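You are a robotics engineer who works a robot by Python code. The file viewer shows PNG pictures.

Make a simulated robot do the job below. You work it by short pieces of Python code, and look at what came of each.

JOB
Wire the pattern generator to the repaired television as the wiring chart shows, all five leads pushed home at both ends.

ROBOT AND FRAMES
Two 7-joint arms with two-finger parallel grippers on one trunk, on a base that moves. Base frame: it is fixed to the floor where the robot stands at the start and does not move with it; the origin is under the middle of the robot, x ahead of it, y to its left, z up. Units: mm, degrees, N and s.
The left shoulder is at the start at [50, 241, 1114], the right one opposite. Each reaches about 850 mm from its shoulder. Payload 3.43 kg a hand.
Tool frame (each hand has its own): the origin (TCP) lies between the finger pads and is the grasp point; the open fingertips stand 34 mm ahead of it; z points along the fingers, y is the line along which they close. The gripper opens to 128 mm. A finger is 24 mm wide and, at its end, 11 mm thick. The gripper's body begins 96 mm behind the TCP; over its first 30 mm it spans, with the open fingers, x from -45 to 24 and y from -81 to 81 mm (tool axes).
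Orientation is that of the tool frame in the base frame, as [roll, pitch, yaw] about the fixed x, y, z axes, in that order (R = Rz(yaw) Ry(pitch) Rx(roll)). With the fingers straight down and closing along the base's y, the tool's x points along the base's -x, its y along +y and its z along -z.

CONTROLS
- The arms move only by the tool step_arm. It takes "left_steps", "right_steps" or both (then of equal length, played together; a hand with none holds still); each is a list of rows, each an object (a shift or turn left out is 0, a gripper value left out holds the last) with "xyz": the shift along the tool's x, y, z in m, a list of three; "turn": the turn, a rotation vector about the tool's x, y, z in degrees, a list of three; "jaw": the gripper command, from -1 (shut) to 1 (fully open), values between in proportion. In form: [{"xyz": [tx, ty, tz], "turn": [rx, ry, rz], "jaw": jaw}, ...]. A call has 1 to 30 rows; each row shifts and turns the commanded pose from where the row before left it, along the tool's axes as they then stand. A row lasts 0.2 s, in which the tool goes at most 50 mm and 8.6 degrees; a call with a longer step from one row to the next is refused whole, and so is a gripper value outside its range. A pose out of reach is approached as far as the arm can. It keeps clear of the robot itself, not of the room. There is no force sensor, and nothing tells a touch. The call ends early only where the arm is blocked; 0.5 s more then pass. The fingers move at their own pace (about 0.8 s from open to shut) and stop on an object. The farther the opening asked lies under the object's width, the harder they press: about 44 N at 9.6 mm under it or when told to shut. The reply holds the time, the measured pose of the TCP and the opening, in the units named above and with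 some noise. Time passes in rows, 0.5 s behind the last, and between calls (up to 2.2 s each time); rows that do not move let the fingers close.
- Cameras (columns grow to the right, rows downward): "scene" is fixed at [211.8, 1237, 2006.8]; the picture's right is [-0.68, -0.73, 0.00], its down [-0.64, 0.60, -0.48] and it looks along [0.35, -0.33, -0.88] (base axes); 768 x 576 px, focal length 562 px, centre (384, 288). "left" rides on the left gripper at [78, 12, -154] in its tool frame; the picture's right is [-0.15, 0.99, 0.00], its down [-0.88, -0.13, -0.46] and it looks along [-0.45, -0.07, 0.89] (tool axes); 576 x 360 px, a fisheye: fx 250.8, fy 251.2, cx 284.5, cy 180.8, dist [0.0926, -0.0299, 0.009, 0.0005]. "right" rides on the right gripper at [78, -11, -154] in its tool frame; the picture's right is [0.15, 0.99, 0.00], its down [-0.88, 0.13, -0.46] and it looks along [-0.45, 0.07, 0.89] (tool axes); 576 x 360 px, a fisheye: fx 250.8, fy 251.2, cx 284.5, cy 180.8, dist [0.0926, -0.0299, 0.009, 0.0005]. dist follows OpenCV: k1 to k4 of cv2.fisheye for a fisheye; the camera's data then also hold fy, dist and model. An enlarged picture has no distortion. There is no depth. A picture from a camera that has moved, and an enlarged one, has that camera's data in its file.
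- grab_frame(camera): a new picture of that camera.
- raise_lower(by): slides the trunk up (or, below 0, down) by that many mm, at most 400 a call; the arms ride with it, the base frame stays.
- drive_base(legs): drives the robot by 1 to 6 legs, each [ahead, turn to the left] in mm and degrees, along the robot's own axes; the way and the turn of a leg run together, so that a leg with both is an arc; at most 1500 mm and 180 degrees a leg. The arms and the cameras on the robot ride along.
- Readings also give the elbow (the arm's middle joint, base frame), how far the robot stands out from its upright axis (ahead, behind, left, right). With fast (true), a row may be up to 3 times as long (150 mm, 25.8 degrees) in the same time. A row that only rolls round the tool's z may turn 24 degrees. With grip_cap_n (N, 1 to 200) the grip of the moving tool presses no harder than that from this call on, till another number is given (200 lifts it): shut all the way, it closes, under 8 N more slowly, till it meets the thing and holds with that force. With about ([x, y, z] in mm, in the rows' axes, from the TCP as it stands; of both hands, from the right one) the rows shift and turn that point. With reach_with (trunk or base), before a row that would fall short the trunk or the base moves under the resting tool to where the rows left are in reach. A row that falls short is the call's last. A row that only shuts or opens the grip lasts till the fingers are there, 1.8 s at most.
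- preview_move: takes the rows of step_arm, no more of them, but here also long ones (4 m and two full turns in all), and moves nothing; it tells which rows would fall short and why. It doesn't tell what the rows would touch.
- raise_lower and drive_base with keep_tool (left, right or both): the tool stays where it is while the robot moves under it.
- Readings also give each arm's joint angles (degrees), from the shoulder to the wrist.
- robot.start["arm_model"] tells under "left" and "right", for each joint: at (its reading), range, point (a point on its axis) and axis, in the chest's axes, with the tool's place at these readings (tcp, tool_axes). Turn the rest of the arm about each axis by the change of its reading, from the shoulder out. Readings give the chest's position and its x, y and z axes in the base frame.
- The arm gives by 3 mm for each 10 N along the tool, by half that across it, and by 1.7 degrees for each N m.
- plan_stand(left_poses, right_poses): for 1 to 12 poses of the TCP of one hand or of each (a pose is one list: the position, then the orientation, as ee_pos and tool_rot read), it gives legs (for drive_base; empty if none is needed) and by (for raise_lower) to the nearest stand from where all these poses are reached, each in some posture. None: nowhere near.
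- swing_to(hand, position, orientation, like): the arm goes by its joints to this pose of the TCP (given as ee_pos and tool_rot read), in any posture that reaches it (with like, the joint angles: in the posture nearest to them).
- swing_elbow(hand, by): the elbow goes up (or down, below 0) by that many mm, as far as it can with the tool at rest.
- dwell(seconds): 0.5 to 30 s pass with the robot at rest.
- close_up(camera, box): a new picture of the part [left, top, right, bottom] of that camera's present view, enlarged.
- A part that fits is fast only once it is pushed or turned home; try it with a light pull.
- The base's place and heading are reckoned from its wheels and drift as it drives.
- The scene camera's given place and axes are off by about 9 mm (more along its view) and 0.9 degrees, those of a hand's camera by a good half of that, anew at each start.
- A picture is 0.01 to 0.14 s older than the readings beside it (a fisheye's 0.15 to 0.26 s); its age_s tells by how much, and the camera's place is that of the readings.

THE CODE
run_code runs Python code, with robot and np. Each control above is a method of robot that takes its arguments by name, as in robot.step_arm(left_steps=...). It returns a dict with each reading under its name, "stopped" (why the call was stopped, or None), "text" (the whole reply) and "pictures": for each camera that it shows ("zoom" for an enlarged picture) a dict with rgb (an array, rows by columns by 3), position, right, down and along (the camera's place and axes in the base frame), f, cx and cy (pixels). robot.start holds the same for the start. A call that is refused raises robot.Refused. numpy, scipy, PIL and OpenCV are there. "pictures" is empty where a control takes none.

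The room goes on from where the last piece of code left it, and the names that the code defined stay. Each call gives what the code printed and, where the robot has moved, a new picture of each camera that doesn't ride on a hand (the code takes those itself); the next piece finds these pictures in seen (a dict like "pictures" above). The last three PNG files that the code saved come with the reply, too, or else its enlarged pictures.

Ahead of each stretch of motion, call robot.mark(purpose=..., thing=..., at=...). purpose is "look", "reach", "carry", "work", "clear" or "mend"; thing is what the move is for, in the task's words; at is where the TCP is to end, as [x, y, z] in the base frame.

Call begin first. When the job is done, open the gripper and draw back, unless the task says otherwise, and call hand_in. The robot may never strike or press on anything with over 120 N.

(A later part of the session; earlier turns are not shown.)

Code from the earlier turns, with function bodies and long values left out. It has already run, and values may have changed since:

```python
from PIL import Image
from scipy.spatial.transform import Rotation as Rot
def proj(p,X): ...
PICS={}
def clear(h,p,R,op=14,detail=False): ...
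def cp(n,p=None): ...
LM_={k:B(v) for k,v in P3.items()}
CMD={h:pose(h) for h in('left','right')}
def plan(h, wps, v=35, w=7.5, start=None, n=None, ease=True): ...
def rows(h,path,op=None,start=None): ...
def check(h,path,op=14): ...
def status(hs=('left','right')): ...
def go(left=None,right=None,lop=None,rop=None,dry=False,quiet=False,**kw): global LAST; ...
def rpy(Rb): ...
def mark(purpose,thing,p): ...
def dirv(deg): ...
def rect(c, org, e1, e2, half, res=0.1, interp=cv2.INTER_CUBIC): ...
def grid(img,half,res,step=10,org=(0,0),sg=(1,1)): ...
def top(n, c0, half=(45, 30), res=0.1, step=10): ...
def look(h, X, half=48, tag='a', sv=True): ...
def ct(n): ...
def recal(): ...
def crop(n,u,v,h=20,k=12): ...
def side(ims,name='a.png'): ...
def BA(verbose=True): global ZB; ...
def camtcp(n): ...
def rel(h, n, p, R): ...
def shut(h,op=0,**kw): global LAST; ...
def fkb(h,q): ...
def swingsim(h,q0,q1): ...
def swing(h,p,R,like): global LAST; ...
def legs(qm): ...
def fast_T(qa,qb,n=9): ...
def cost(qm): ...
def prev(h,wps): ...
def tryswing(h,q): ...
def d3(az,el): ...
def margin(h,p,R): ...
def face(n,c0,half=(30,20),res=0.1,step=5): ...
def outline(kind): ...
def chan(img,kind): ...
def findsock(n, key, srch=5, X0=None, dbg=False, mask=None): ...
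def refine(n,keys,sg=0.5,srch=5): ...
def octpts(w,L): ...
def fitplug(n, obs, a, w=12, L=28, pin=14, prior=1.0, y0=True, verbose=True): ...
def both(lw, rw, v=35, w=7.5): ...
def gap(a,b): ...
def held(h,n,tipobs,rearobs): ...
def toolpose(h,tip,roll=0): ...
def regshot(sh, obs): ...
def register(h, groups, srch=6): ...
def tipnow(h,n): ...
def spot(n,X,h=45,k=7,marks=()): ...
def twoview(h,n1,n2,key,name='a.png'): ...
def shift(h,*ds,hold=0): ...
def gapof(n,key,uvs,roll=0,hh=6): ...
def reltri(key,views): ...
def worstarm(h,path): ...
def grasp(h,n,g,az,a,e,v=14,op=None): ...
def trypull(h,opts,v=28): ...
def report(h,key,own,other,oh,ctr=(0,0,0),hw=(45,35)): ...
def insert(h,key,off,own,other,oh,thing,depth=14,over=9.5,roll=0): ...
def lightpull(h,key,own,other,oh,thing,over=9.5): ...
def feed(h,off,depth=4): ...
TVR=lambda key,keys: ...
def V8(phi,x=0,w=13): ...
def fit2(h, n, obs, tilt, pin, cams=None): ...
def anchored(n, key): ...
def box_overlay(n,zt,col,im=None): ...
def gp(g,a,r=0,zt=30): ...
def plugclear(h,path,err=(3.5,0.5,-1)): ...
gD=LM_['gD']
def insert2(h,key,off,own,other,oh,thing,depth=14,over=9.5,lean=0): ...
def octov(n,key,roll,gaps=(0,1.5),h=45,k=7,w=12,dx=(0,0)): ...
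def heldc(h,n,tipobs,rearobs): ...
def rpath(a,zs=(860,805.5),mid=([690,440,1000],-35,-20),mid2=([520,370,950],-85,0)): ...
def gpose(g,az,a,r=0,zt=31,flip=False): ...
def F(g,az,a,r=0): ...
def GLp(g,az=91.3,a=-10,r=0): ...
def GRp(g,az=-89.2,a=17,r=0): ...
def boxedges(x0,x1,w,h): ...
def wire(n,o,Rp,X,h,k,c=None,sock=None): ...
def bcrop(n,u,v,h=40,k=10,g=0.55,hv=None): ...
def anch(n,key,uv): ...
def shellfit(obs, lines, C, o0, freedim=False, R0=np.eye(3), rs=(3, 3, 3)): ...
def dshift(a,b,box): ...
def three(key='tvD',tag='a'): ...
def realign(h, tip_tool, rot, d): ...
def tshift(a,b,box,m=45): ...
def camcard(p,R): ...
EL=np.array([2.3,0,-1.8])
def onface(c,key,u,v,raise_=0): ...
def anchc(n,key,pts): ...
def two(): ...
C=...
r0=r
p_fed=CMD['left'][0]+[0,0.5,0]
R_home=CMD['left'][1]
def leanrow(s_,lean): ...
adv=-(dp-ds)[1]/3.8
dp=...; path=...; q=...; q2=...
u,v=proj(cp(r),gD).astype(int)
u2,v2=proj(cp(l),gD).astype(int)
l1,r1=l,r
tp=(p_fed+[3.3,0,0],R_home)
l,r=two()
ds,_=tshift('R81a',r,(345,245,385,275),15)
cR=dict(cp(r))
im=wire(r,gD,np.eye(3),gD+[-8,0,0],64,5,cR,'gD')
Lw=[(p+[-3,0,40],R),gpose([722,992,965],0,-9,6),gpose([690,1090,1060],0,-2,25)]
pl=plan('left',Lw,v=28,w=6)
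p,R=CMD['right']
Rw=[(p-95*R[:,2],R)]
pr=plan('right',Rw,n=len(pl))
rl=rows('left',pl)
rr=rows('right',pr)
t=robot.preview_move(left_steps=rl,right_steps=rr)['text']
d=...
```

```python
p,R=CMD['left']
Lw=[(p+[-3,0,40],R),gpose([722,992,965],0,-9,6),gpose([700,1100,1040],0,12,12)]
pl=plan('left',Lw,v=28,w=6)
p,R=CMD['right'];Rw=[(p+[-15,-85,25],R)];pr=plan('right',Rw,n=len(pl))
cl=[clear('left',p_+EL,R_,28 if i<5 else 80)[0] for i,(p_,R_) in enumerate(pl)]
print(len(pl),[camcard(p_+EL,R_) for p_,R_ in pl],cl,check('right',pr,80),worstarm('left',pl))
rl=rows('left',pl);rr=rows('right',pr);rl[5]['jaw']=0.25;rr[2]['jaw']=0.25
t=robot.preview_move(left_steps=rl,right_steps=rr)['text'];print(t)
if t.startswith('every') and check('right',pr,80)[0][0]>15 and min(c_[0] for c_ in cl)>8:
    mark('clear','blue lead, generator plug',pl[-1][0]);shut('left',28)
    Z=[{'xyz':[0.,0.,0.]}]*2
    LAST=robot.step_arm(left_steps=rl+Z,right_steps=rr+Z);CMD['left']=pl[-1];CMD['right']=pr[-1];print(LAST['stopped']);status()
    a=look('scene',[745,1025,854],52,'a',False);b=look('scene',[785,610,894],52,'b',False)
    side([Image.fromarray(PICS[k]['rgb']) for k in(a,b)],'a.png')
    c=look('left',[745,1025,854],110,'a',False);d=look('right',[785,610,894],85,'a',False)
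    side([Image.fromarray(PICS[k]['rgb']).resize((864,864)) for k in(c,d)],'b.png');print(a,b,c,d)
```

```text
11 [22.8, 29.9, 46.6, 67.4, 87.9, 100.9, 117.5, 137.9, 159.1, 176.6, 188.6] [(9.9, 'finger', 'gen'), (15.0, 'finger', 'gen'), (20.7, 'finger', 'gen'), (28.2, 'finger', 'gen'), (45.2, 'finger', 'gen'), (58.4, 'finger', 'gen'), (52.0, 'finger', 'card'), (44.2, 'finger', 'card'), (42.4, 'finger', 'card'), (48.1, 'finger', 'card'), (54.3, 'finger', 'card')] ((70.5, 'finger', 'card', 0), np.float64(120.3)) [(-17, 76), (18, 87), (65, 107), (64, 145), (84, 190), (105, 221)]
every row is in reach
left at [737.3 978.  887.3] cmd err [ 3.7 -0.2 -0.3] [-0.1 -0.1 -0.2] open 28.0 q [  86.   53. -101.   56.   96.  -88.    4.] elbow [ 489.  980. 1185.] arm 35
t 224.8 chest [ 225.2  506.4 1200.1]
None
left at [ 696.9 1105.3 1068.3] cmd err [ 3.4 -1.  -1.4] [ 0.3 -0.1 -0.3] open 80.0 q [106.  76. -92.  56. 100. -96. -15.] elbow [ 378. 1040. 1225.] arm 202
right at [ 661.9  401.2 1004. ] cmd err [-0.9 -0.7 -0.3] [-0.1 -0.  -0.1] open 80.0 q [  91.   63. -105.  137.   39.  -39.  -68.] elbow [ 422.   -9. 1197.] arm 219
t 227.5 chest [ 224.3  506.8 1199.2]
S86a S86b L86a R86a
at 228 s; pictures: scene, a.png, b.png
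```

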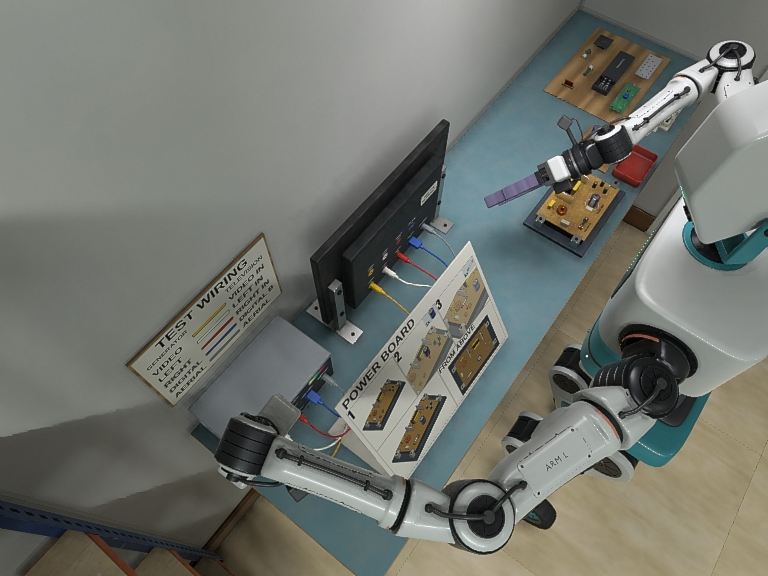

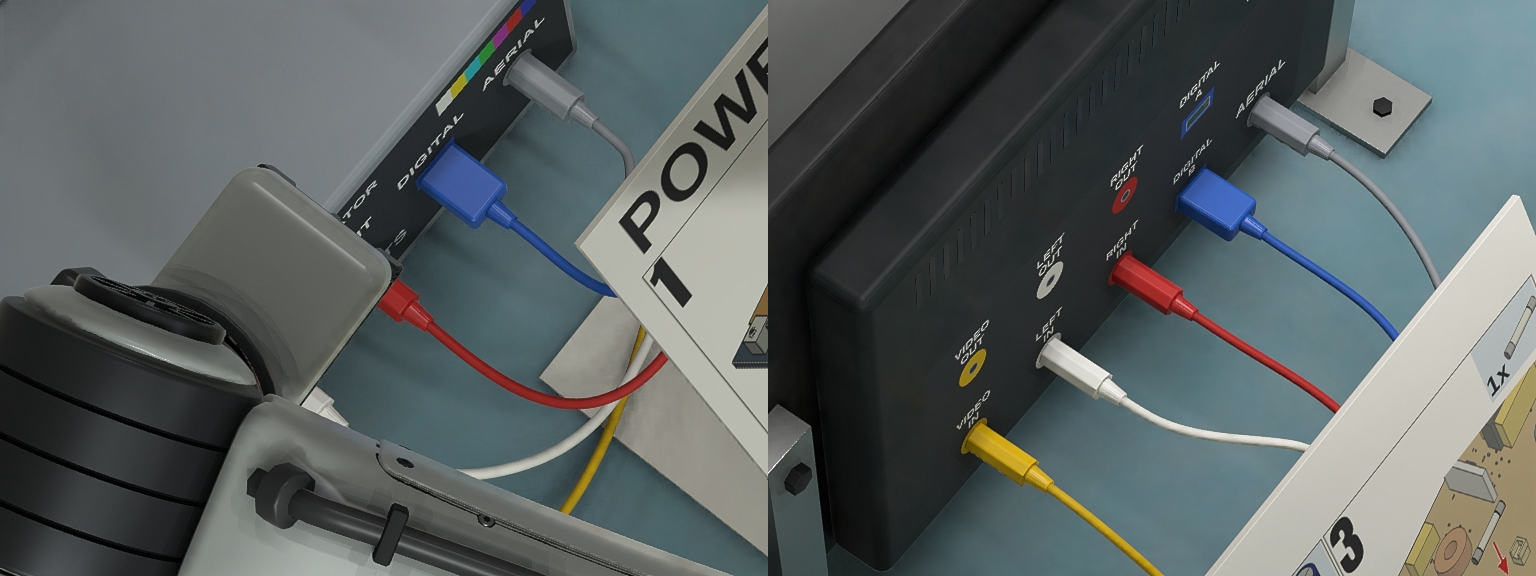

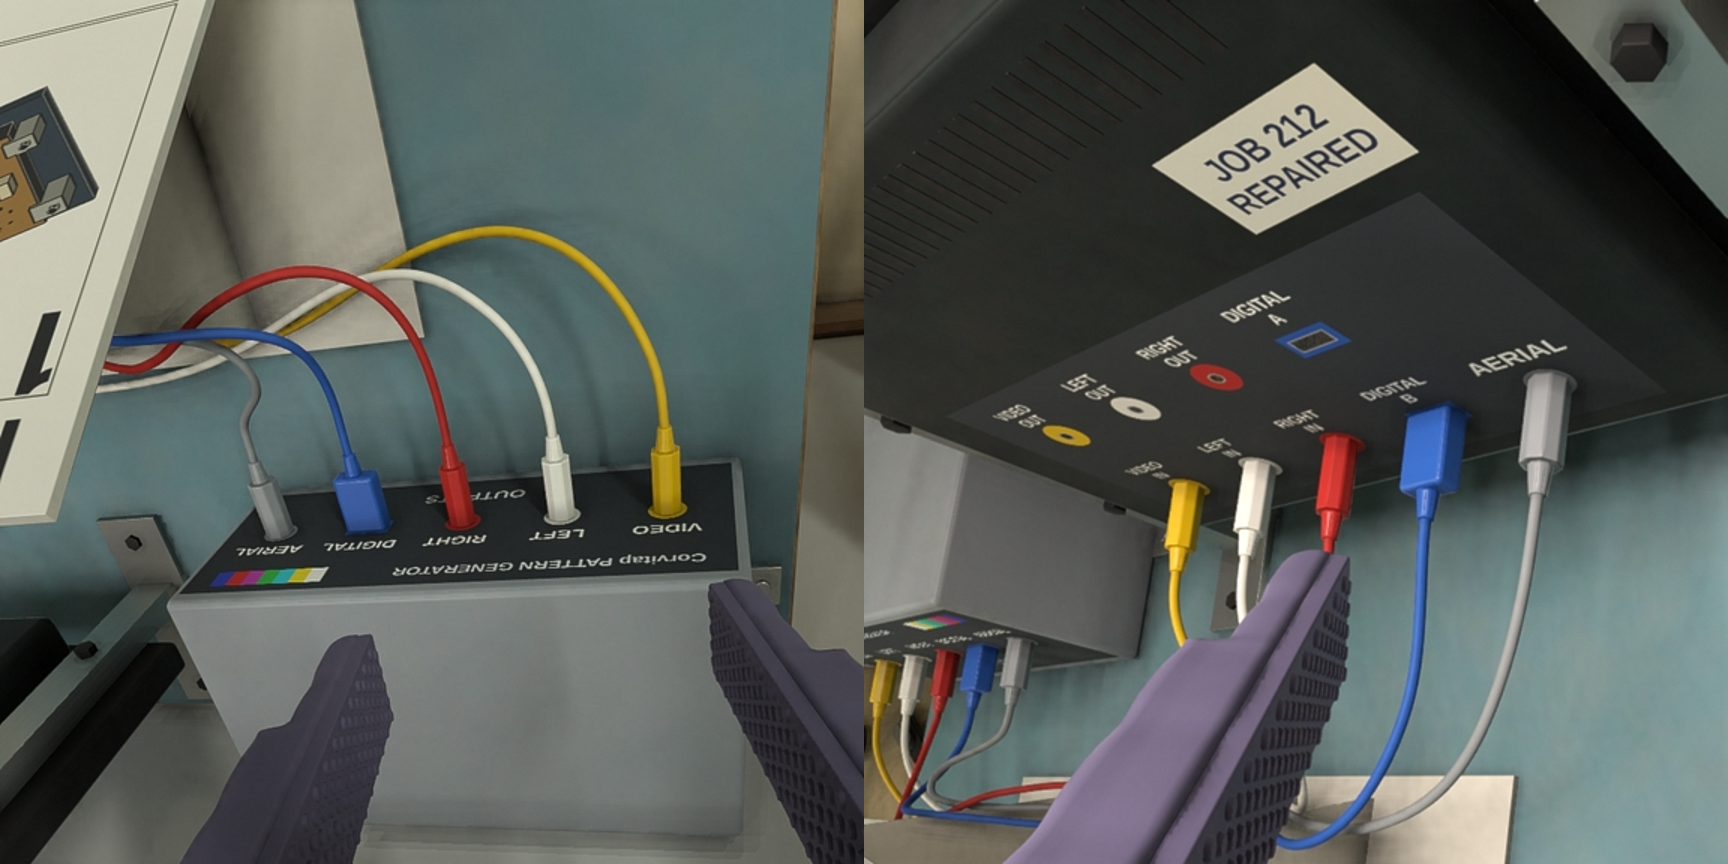

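```python
ims=[]
for i,k in enumerate(['gA','gD','gR','gL','gV']):
    n=look('left',LM_[k]+[-8,0,0],16,'ghijk'[i],False);ims.append(Image.fromarray(PICS[n]['rgb']).resize((380,380)))
ims2=[]
for i,k in enumerate(['tvV','tvL','tvR','tvD','tvA']):
    n=look('right',LM_[k]+[-8,0,0],14,'ghijk'[i],False);ims2.append(Image.fromarray(PICS[n]['rgb']).resize((380,380)))
o=Image.new('RGB',(1900,760))
for i in range(5): o.paste(ims[i],(380*i,0));o.paste(ims2[i],(380*i,380))
o.save('a.png')
ch=robot.close_up(camera='scene',box=[100,220,356,412])['pictures']['zoom']['rgb'];now=robot.grab_frame(camera='scene')['pictures']['scene']['rgb']
Image.fromarray(ch).save('b.png')
s0=PICS['S0']['rgb'];df=np.clip(np.abs(now.astype(int)-s0.astype(int))*3,0,255).astype(np.uint8)
side([Image.fromarray(s0),Image.fromarray(df)],'c.png')
for nm,box in(('card',(375,330,440,400)),('card top',(430,250,485,320)),('pcb',(530,215,590,250)),('tv',(320,200,400,280))):
    PICS['_a']={'rgb':s0};PICS['_b']={'rgb':now};print(nm,tshift('_a','_b',box,12))
```

```text
card (array([0., 0.]), 0.95)
card top (array([0., 0.]), 0.96)
pcb (array([0., 0.]), 0.97)
tv (array([0., 0.]), 0.9)
at 228 s; pictures: a.png, b.png, c.png
```

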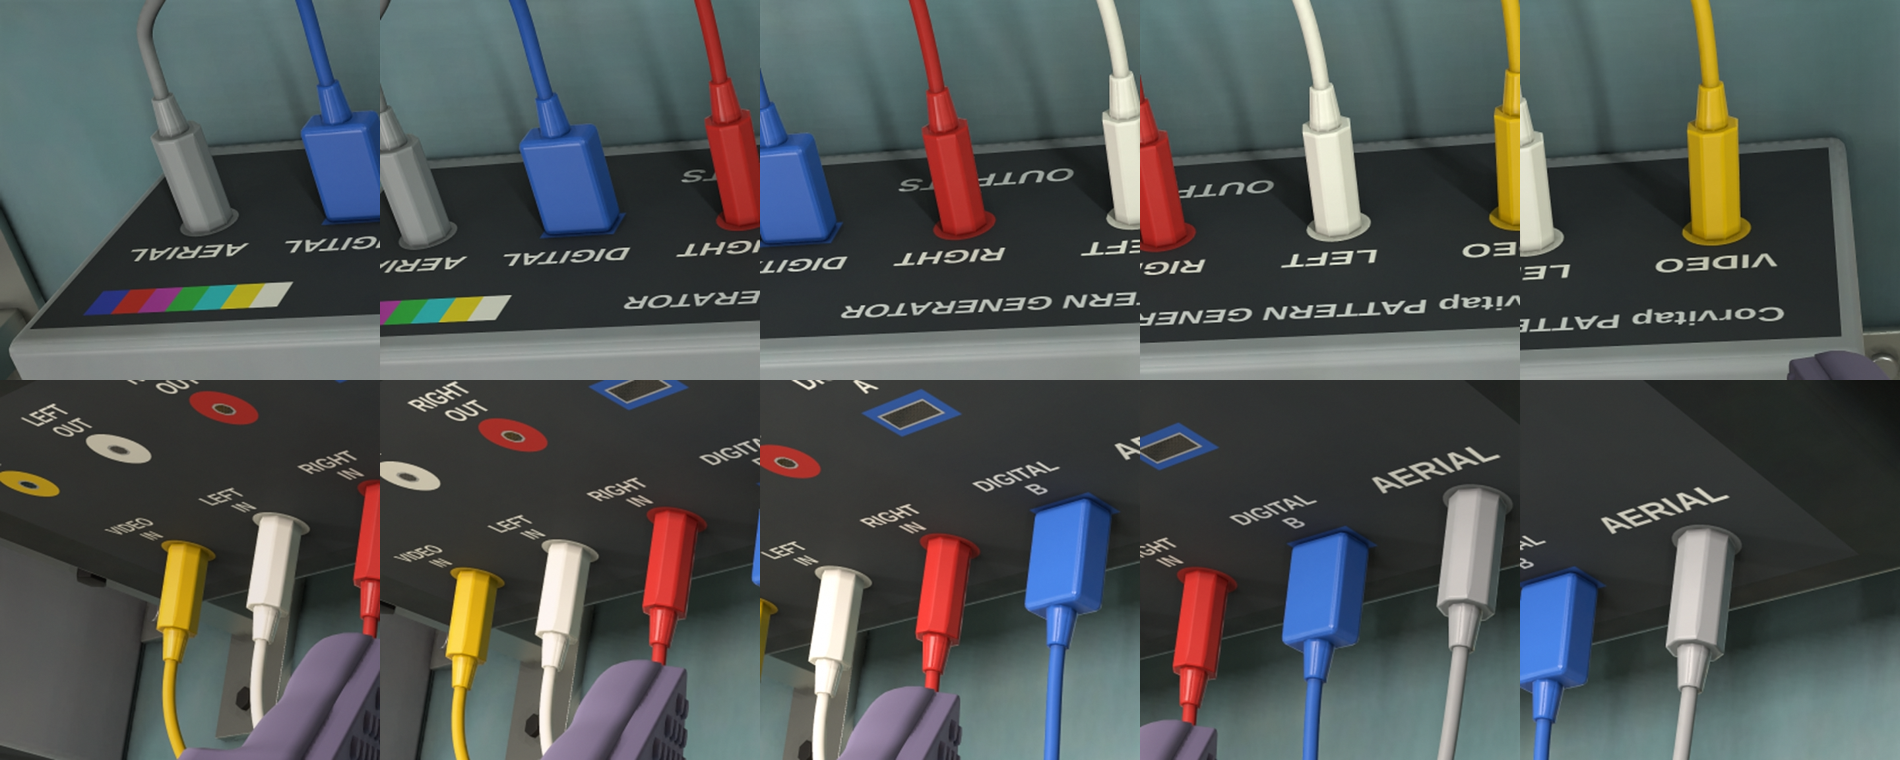

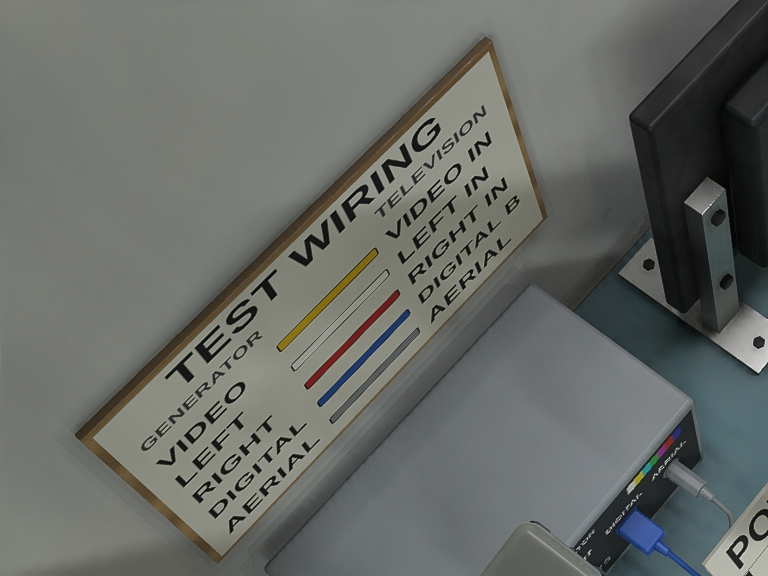

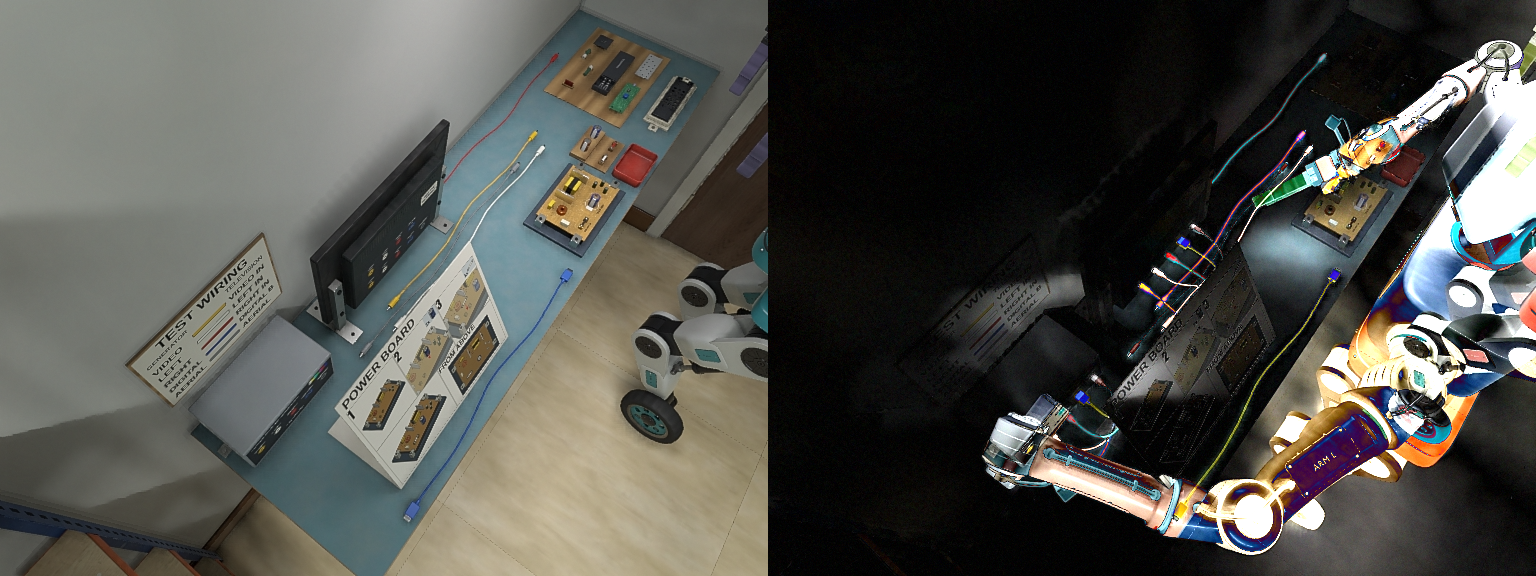

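Request:
hand_in()

```text
Handed in.
```

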